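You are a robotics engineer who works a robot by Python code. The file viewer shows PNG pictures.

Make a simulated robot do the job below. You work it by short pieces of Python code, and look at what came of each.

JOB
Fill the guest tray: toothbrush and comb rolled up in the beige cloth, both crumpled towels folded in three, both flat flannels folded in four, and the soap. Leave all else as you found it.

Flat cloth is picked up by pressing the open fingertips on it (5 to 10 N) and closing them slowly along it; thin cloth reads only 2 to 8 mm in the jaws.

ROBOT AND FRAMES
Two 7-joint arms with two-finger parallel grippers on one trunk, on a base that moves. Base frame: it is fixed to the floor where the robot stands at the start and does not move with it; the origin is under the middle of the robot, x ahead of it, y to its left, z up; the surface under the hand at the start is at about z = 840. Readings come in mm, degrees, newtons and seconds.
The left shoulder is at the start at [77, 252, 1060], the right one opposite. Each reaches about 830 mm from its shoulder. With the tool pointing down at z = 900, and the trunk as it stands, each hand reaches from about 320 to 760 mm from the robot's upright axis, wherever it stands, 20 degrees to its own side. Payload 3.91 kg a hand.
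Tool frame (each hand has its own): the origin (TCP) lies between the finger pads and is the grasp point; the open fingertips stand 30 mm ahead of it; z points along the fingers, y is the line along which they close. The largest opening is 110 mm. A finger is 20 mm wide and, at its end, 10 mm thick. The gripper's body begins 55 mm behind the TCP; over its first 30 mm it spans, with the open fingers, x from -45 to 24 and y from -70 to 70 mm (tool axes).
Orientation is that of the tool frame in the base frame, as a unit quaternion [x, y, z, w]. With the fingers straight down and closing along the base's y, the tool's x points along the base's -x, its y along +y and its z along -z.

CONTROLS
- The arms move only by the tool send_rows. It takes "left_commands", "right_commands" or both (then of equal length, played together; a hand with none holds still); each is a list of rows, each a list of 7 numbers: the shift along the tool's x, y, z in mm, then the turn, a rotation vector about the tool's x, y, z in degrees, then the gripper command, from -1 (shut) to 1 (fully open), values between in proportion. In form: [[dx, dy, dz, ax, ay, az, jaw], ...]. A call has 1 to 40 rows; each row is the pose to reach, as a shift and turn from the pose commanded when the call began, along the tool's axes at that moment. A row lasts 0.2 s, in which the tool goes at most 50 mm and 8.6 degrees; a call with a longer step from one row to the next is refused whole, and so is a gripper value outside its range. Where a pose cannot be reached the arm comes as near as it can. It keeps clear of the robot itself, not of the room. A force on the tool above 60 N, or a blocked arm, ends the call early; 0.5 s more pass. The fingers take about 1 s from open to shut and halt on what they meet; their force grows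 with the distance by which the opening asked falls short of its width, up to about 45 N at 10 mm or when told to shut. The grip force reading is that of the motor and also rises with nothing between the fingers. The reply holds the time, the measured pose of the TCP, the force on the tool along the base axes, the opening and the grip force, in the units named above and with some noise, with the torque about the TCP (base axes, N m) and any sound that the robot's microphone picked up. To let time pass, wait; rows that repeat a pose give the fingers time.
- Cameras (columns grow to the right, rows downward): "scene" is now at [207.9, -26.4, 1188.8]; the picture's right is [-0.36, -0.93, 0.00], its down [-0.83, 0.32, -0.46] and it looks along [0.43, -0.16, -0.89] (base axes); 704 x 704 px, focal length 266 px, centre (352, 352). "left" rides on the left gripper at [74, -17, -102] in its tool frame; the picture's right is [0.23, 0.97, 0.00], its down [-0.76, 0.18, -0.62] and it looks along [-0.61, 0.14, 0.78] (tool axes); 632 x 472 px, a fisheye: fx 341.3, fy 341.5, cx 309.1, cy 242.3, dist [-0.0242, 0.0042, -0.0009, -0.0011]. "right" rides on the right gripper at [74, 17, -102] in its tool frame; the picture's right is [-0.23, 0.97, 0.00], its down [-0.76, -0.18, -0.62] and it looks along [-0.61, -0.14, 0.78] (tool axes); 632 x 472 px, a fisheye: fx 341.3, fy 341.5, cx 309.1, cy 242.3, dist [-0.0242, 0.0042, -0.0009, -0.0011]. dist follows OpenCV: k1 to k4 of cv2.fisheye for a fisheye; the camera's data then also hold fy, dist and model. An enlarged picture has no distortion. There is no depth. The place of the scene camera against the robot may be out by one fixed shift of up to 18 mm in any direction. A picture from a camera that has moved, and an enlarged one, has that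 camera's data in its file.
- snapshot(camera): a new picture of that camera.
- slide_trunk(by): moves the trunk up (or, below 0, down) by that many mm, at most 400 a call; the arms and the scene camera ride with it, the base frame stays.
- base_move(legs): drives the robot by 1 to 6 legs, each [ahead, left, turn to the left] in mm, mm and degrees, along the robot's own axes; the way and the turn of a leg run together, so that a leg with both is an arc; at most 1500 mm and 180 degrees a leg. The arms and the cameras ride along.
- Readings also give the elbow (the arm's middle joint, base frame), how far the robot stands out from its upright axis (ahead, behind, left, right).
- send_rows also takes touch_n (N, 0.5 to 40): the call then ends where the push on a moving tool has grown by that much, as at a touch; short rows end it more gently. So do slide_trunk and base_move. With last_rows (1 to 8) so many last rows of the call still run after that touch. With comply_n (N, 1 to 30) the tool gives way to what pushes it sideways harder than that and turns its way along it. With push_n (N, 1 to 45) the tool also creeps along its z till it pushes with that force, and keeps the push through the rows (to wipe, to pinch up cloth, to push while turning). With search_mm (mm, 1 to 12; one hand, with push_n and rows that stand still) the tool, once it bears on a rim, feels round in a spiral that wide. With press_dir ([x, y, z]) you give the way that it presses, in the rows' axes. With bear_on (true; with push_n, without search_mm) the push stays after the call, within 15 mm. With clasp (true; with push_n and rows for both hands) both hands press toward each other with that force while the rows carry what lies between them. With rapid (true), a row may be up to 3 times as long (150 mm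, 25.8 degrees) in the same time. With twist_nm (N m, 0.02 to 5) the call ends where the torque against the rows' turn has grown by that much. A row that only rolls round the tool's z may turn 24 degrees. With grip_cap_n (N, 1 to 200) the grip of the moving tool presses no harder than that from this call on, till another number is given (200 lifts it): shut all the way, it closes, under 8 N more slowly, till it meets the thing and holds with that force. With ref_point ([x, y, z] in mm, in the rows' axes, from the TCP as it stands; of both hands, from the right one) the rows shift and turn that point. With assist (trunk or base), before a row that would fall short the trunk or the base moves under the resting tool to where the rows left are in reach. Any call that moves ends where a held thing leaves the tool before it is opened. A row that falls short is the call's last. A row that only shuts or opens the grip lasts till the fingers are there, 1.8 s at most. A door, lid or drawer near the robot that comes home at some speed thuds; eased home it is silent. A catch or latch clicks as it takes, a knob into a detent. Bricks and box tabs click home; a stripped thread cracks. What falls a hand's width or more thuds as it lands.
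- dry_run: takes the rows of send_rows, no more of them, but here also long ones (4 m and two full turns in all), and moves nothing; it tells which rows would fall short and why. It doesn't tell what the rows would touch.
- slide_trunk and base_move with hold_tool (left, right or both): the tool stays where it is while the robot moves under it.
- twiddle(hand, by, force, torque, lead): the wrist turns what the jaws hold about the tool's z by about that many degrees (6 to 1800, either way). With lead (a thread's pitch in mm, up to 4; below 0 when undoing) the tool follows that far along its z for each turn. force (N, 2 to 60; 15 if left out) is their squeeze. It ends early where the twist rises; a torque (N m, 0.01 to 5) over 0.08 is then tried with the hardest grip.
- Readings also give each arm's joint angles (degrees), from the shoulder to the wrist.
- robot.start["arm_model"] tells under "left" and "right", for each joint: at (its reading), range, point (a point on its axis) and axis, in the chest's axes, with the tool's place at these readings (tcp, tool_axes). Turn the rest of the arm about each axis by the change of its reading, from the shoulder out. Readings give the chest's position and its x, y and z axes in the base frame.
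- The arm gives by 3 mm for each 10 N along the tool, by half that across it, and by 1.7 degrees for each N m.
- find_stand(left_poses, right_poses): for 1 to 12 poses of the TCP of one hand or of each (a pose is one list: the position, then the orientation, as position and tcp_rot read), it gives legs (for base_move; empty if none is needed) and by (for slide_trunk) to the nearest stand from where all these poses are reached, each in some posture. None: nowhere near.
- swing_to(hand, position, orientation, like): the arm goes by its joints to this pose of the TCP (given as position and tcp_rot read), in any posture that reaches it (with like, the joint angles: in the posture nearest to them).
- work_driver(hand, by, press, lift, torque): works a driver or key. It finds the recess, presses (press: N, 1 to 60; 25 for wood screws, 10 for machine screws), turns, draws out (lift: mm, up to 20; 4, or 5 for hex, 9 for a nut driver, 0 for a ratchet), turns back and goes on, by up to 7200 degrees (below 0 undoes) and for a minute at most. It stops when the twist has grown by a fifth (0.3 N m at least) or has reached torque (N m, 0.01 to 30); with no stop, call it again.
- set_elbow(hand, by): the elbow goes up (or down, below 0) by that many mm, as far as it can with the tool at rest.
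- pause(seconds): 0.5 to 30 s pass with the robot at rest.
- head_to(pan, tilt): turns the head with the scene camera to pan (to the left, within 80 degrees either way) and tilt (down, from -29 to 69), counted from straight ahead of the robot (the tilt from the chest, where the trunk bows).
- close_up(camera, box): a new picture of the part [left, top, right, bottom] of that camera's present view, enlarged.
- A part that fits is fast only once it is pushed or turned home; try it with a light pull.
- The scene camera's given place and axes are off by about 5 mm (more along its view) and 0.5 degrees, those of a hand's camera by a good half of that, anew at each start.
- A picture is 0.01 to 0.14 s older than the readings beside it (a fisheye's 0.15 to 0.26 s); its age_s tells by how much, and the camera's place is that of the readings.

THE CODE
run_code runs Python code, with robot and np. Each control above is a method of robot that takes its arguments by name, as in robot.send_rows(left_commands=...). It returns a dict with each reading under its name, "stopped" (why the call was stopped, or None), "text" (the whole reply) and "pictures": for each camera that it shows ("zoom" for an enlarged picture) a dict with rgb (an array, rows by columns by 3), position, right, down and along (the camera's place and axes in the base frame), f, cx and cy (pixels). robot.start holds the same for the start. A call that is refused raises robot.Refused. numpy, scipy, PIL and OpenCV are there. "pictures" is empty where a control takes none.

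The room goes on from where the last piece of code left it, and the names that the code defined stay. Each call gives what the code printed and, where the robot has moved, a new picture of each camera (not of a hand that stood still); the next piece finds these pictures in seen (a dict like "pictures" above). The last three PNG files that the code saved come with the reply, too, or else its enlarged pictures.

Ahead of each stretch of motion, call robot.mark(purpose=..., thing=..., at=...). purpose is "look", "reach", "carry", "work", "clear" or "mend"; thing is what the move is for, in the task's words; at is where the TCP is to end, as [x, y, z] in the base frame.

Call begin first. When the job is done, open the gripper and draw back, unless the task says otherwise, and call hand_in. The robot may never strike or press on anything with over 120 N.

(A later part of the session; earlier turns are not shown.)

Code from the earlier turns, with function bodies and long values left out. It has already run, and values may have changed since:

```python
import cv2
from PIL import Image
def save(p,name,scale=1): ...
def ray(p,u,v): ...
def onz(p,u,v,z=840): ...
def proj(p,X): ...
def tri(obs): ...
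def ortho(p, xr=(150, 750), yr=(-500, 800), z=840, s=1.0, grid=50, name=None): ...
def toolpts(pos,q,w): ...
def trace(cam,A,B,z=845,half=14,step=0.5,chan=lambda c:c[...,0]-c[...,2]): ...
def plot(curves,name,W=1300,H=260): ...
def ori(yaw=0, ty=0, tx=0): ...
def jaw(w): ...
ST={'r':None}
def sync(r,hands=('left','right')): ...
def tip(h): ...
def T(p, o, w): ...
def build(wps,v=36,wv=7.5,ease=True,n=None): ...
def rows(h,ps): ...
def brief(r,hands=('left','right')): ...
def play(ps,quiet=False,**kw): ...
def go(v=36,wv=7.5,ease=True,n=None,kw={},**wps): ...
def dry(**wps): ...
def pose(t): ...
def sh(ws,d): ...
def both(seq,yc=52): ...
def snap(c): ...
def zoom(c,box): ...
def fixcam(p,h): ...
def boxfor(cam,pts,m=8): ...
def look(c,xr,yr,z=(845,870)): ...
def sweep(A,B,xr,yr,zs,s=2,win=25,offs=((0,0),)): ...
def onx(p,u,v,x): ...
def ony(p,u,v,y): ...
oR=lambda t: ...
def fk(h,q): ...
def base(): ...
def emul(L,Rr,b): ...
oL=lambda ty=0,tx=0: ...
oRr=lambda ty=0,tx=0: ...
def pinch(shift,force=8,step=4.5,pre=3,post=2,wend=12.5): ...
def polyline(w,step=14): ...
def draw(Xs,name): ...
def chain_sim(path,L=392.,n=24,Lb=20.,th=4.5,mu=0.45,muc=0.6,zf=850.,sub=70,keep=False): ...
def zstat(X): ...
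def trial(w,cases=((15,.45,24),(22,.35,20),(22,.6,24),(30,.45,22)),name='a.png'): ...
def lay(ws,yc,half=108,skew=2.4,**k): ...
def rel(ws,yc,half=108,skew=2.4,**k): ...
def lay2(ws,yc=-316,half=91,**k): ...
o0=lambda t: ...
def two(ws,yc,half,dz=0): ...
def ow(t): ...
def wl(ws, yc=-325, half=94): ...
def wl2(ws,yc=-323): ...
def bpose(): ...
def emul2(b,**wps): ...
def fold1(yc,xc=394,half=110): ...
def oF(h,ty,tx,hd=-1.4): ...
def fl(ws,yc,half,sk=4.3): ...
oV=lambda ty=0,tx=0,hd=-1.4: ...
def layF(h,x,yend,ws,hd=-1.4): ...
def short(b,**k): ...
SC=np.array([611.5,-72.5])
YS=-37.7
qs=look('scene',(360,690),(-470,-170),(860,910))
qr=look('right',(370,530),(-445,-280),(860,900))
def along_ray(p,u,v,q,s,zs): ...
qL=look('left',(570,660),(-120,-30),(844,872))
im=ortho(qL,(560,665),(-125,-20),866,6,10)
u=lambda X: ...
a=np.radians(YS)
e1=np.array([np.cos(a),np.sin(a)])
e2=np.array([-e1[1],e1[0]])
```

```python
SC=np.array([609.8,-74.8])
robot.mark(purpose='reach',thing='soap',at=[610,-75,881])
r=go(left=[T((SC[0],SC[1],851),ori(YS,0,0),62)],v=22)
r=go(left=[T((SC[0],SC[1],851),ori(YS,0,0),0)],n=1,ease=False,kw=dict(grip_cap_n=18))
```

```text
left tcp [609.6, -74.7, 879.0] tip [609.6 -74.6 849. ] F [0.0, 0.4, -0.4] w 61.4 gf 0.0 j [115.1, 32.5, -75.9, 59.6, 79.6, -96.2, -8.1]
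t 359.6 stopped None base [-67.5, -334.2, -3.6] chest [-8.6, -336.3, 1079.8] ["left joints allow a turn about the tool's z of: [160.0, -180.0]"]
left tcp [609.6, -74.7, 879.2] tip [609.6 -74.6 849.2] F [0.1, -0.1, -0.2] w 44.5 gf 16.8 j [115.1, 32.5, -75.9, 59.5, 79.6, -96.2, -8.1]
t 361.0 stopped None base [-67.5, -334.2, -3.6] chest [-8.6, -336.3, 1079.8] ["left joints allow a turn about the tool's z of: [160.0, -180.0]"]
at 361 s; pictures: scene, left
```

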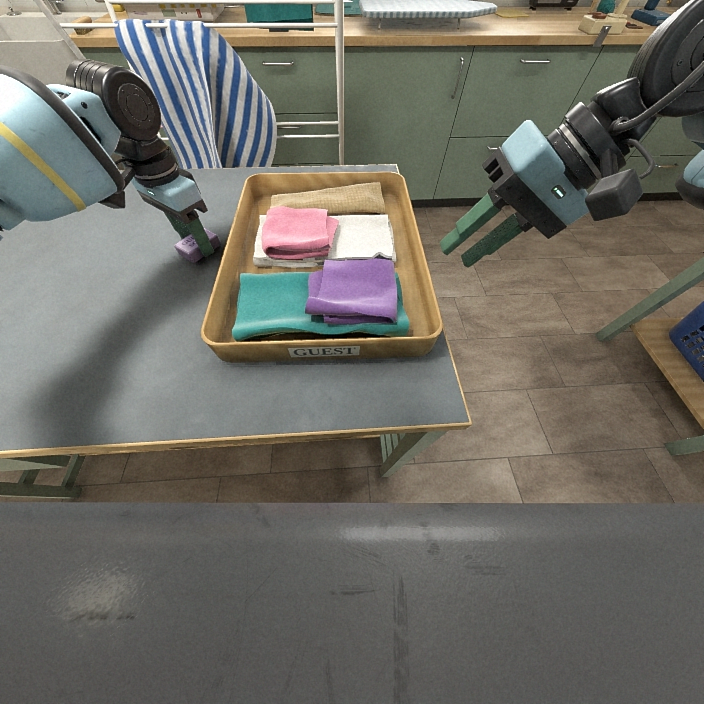

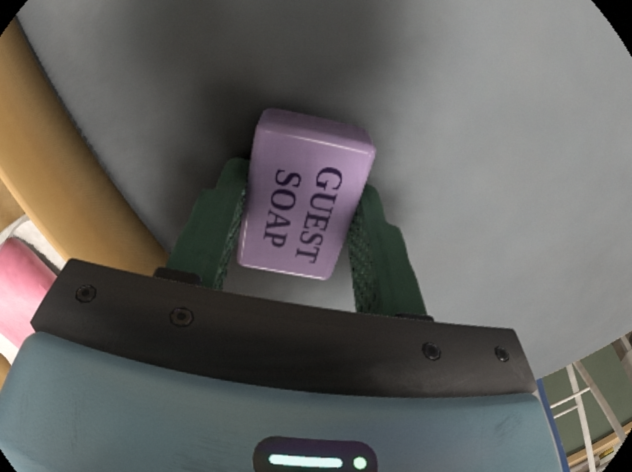

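```python
sync(ST['r'],('left',))
robot.mark(purpose='carry',thing='soap',at=[455,-236,897])
r=go(left=[T((604,-78,900),ori(-35,0,0),0),T((560,-130,928),ori(-24,0,0),0),T((475,-218,922),ori(-6,0,0),0),T((455,-236,882),ori(-1.5,0,0),0)],v=[24,30,32,22])
r=go(left=[T((455,-236,863),ori(-1.5,0,0),0)],n=5,ease=False,kw=dict(touch_n=2))
save(look('scene',(380,520),(-300,-170),(860,910)),'s0.png',1.3)
```

```text
left tcp [454.7, -235.7, 913.2] tip [ 454.6 -235.6  883.2] F [-0.1, 0.1, -0.7] w 44.5 gf 16.9 j [117.7, 31.4, -78.9, 100.1, 88.2, -99.6, 70.1]
t 363.9 stopped None base [-67.5, -334.2, -3.6] chest [-8.5, -336.3, 1079.7] ["left joints allow a turn about the tool's z of: [240.0, -100.0]"]
left tcp [454.8, -236.2, 897.3] tip [ 454.7 -236.1  867.3] F [-0.2, 0.0, 0.9] w 44.5 gf 17.1 j [116.1, 31.5, -79.5, 100.2, 86.7, -98.4, 69.9]
t 365.6 stopped stopped in row 5 (left hand): the force on the tool changed by as much as was asked; the commanded pose now lies on the row's line, as far along as the tool got base [-67.5, -334.2, -3.6] chest [-8.7, -336.3, 1079.7] ["left joints allow a turn about the tool's z of: [240.0, -100.0]", "stopped in row 5 (left hand): the force on the tool changed by as much as was asked; the commanded pose now lies on the row's line, as far along as the tool got"]
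at 366 s; pictures: scene, left, s0.png
```

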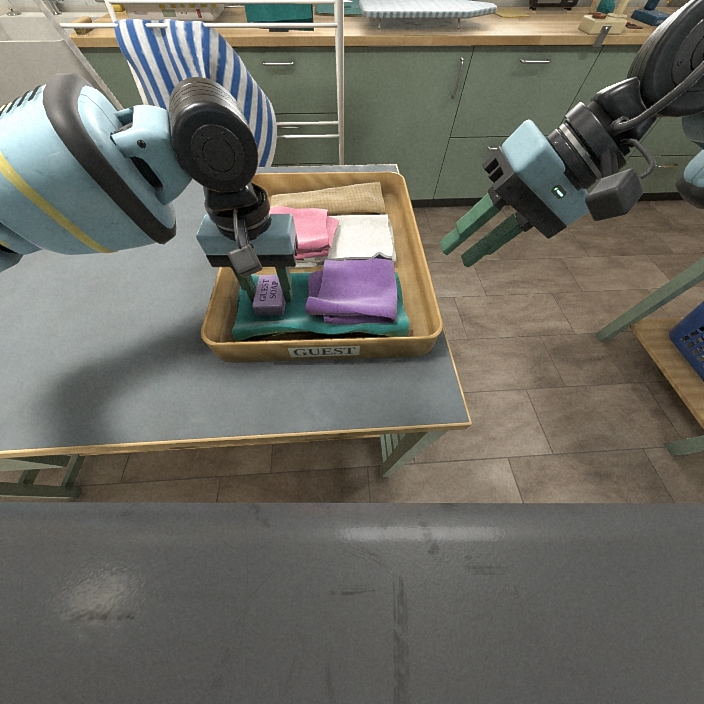

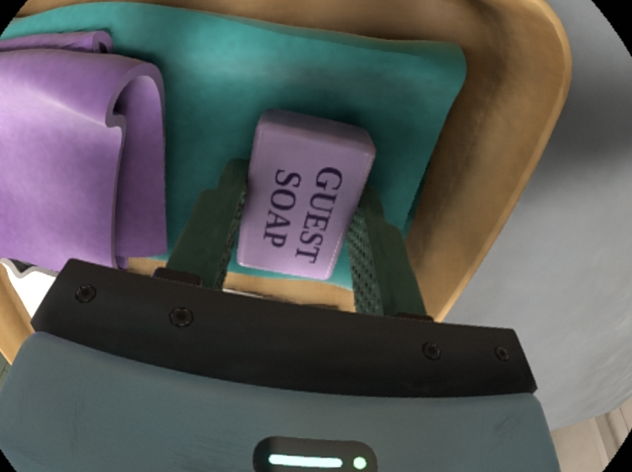

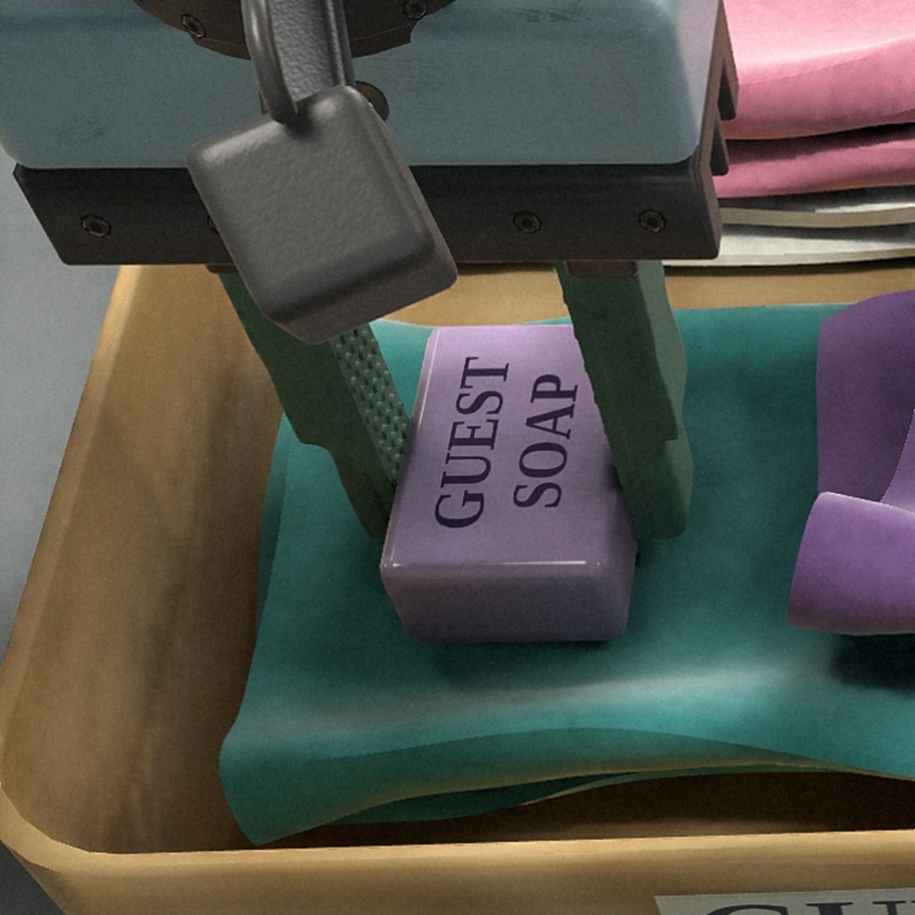

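```python
robot.mark(purpose='clear',thing='soap',at=[450,-230,965])
p0=tip('left')
r=go(left=[T(p0,ori(-1.5,0,0),62)],n=2,ease=False)
qA=look('left',(380,515),(-330,-285),(865,910)); save(qA,'l0.png',1.3)
r=go(left=[T(p0+[0,0,35],ori(-1.5,0,0),64),T((440,-215,945),ori(-1.5,-3,-6),85)],v=[20,28])
qs=look('scene',(350,780),(-490,-160),(850,910)); save(qs,'s0.png',1.5)
```

```text
left tcp [454.7, -234.9, 897.4] tip [ 454.9 -234.9  867.4] F [-0.1, 0.0, -0.4] w 62.4 gf 0.2 j [116.1, 31.8, -79.5, 100.8, 86.3, -98.2, 70.6]
t 366.1 stopped None base [-67.5, -334.2, -3.6] chest [-8.6, -336.2, 1079.7] ["left joints allow a turn about the tool's z of: [240.0, -100.0]"]
left tcp [437.2, -210.8, 974.5] tip [ 439.  -213.9  944.7] F [0.2, 0.0, -0.2] w 85.3 gf 0.2 j [120.1, 38.6, -71.4, 107.8, 92.7, -100.5, 71.6]
t 368.0 stopped None base [-67.5, -334.2, -3.6] chest [-8.6, -336.4, 1079.7] ["left joints allow a turn about the tool's z of: [240.0, -100.0]"]
at 368 s; pictures: scene, left, l0.png, s0.png
```

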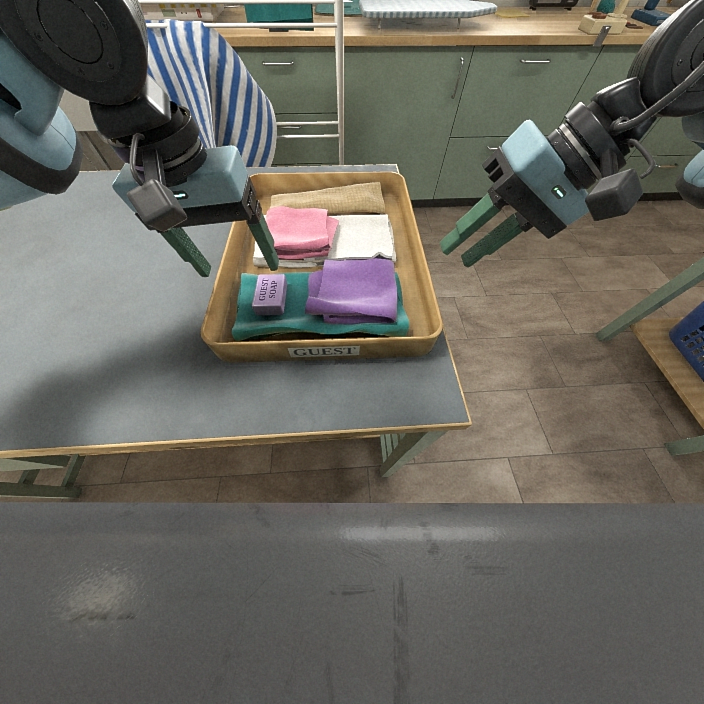

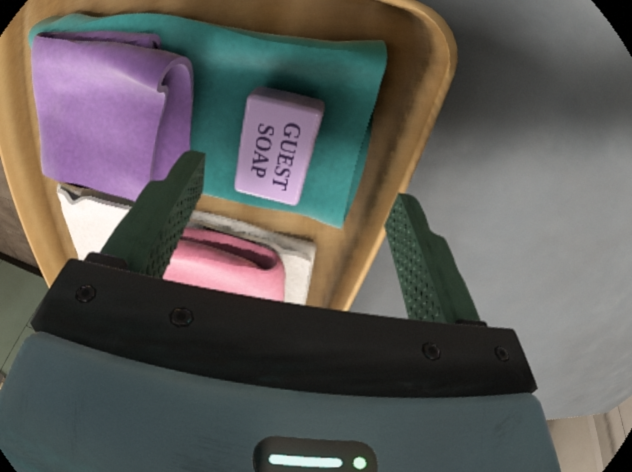

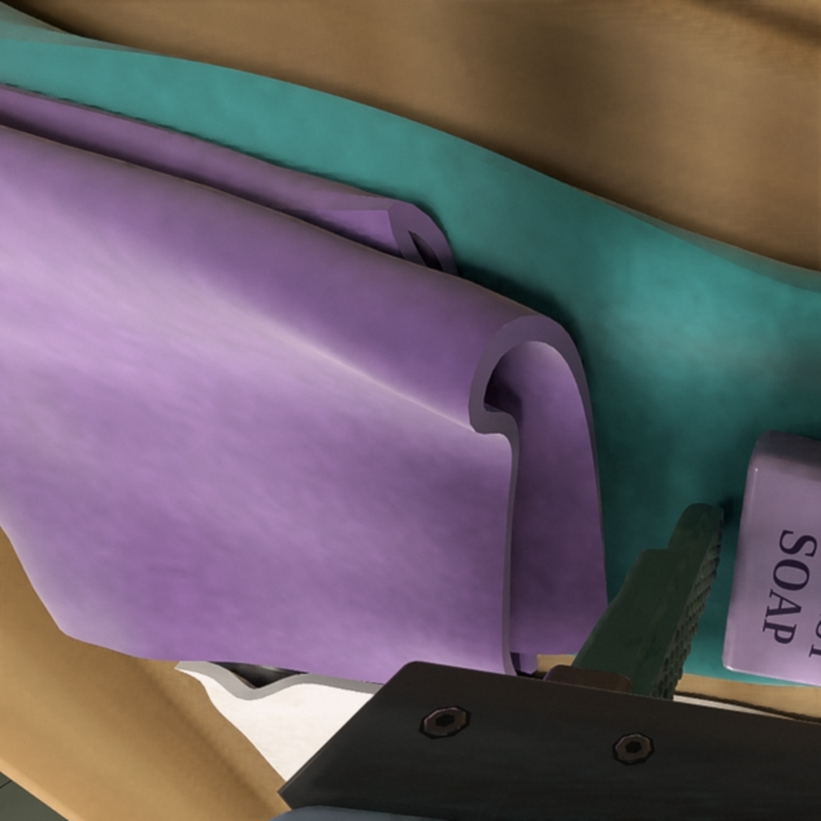

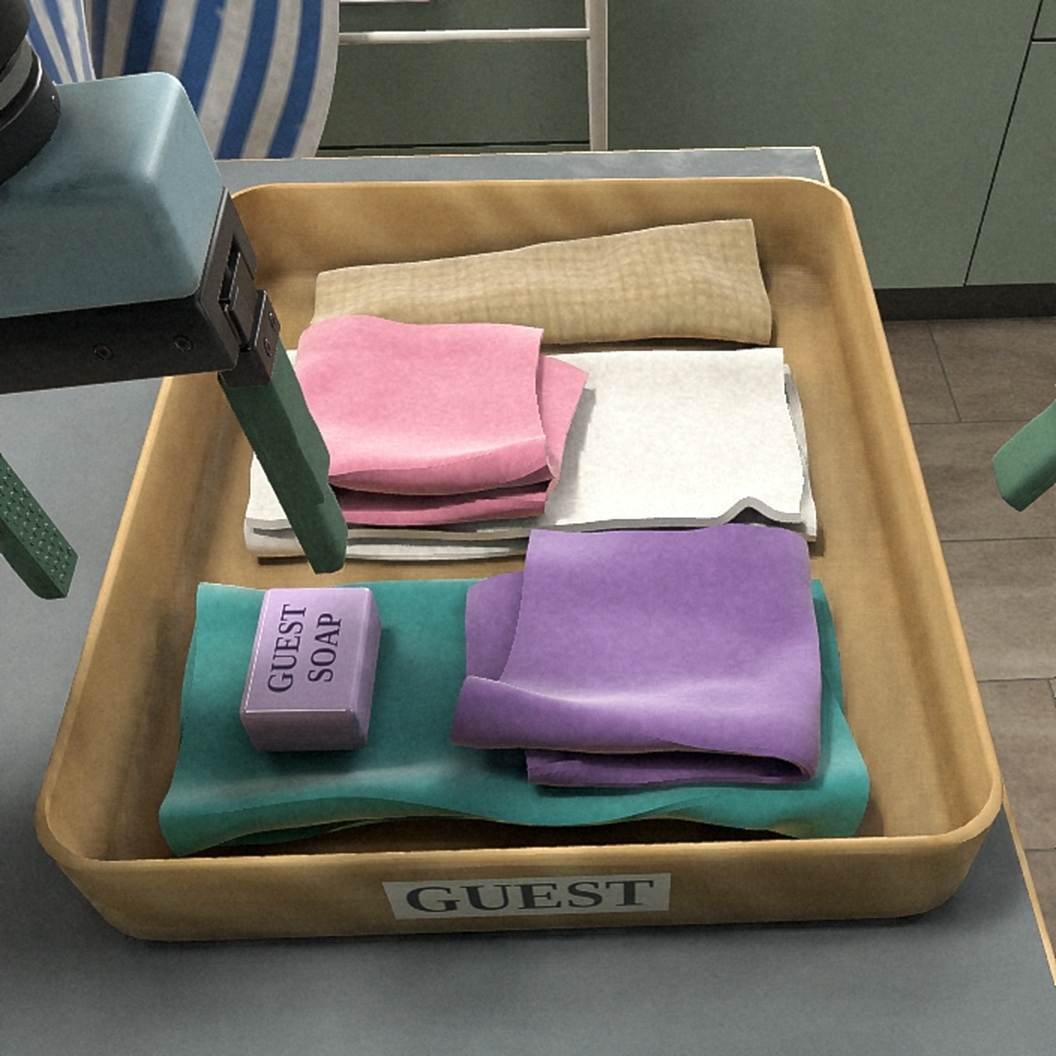

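```python
robot.mark(purpose='clear',thing='guest tray',at=[345,-130,1015])
L=[T((355,-135,988),ori(-3,-15,-12),110)]
Rr=[T((350,-545,988),ori(-3,-15,22),110)]
d=dry(left=L,right=Rr)
if 'every row' in d['text']:
    r=go(left=L,right=Rr,v=28,kw=dict(grip_cap_n=200))
qs=look('scene',(340,790),(-495,-150),(850,910)); save(qs,'s0.png',1.5)
ortho(qs,(330,800),(-510,-140),868,2,50,'o0.png');
```

```text
every row is in reach
left tcp [346.5, -127.9, 1015.5] tip [ 354.1 -134.2  987.2] F [0.0, 0.4, -0.6] w 108.3 gf 0.1 j [121.2, 63.1, -61.1, 135.1, 98.4, -94.5, 72.2]
right tcp [342.6, -557.3, 1013.9] tip [ 349.8 -546.   987.1] F [-0.1, 0.2, 1.0] w 110.0 gf 0.1 j [120.5, 62.0, -64.6, 129.5, -78.5, 82.6, -114.0]
t 369.6 stopped None base [-67.5, -334.2, -3.6] chest [-8.4, -336.4, 1079.1] ["left joints allow a turn about the tool's z of: [240.0, -100.0]", "right joints allow a turn about the tool's z of: [290.0, -60.0]"]
at 370 s; pictures: scene, right, left, s0.png, o0.png
```

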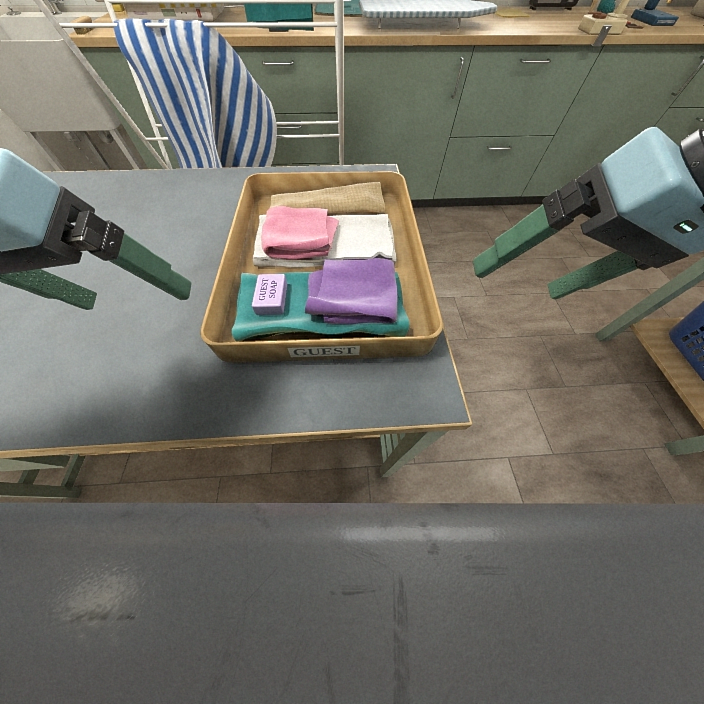

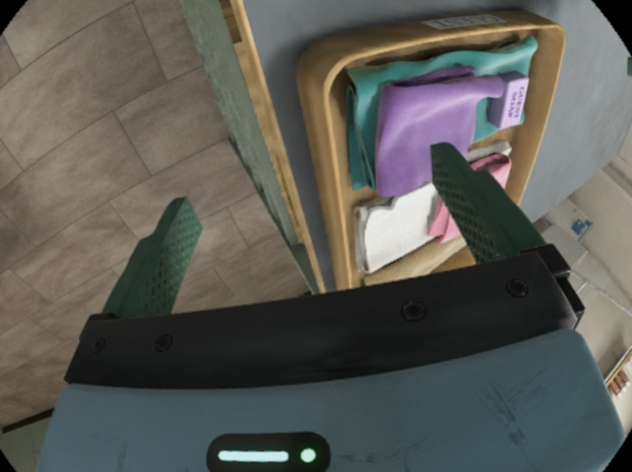

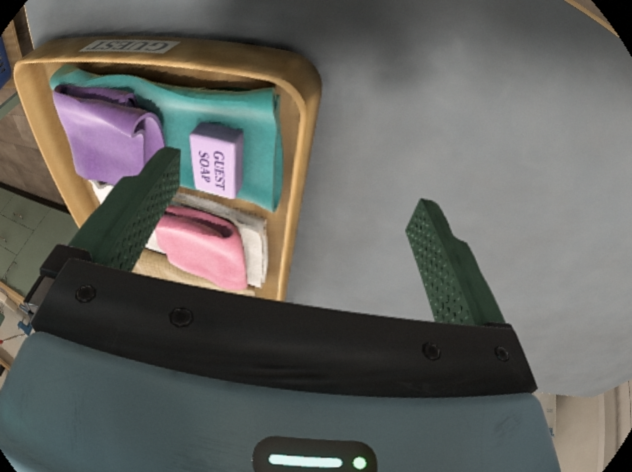

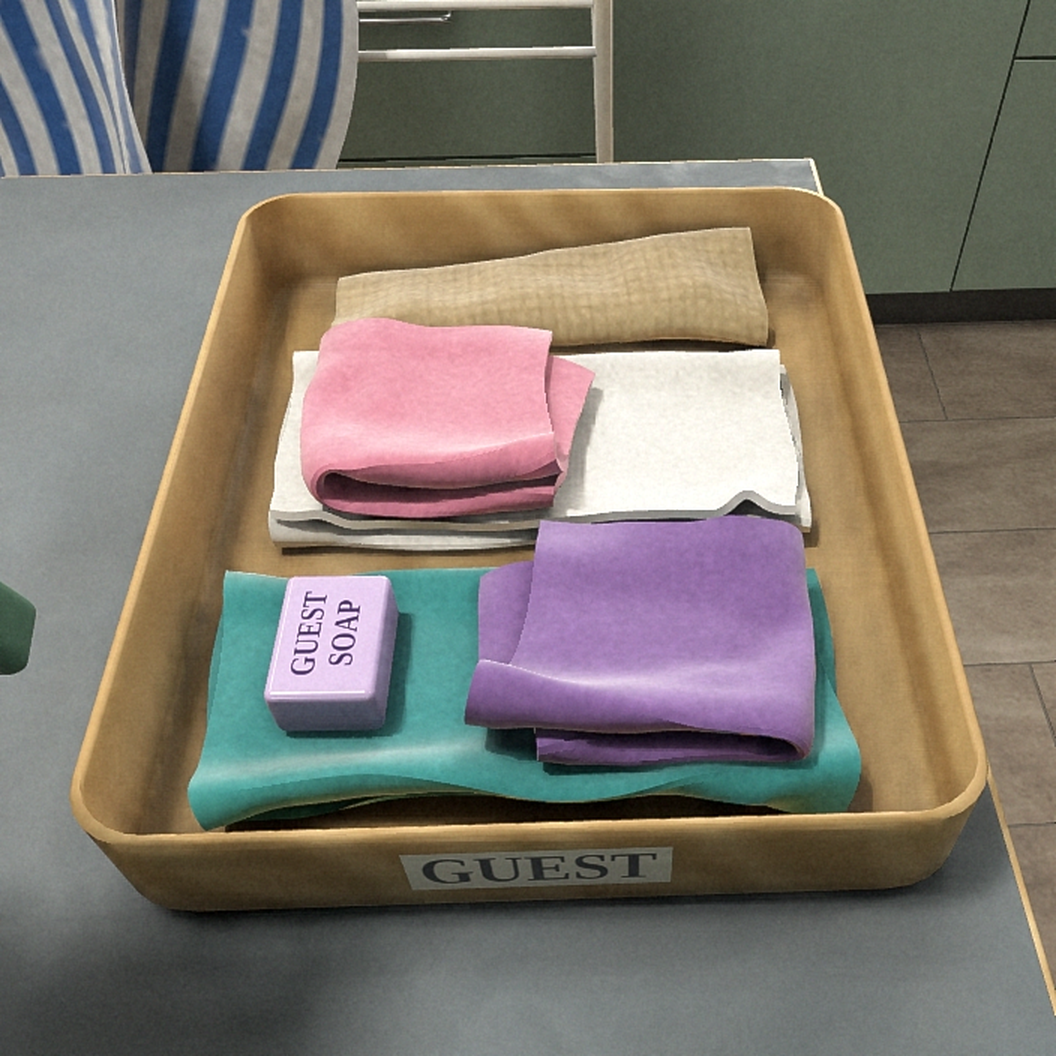

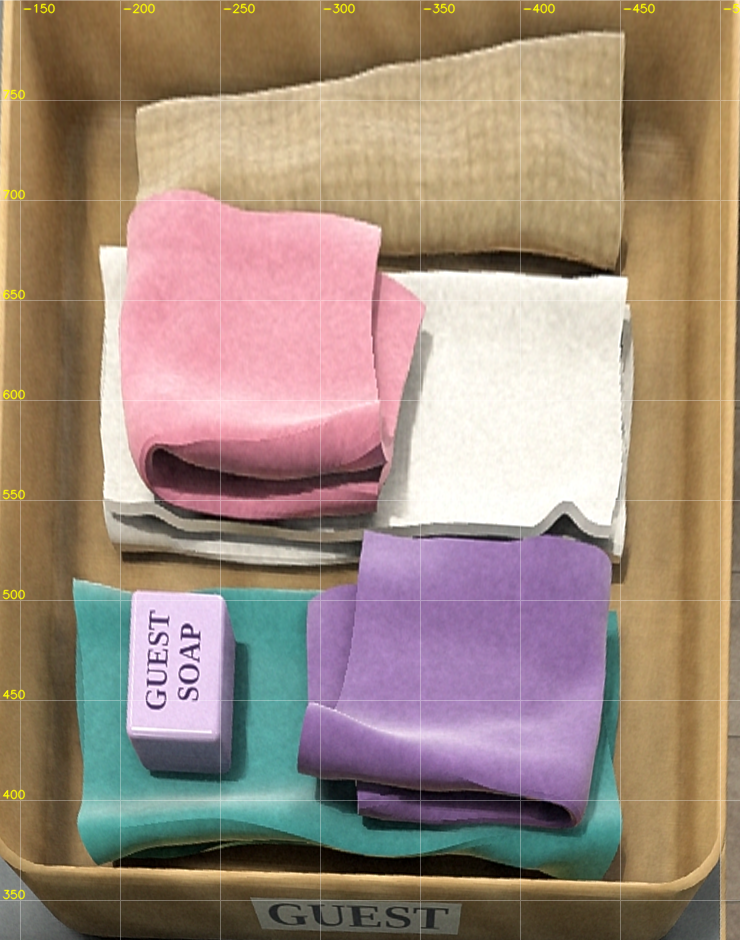

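Request:
hand_in()

```text
Handed in.
```

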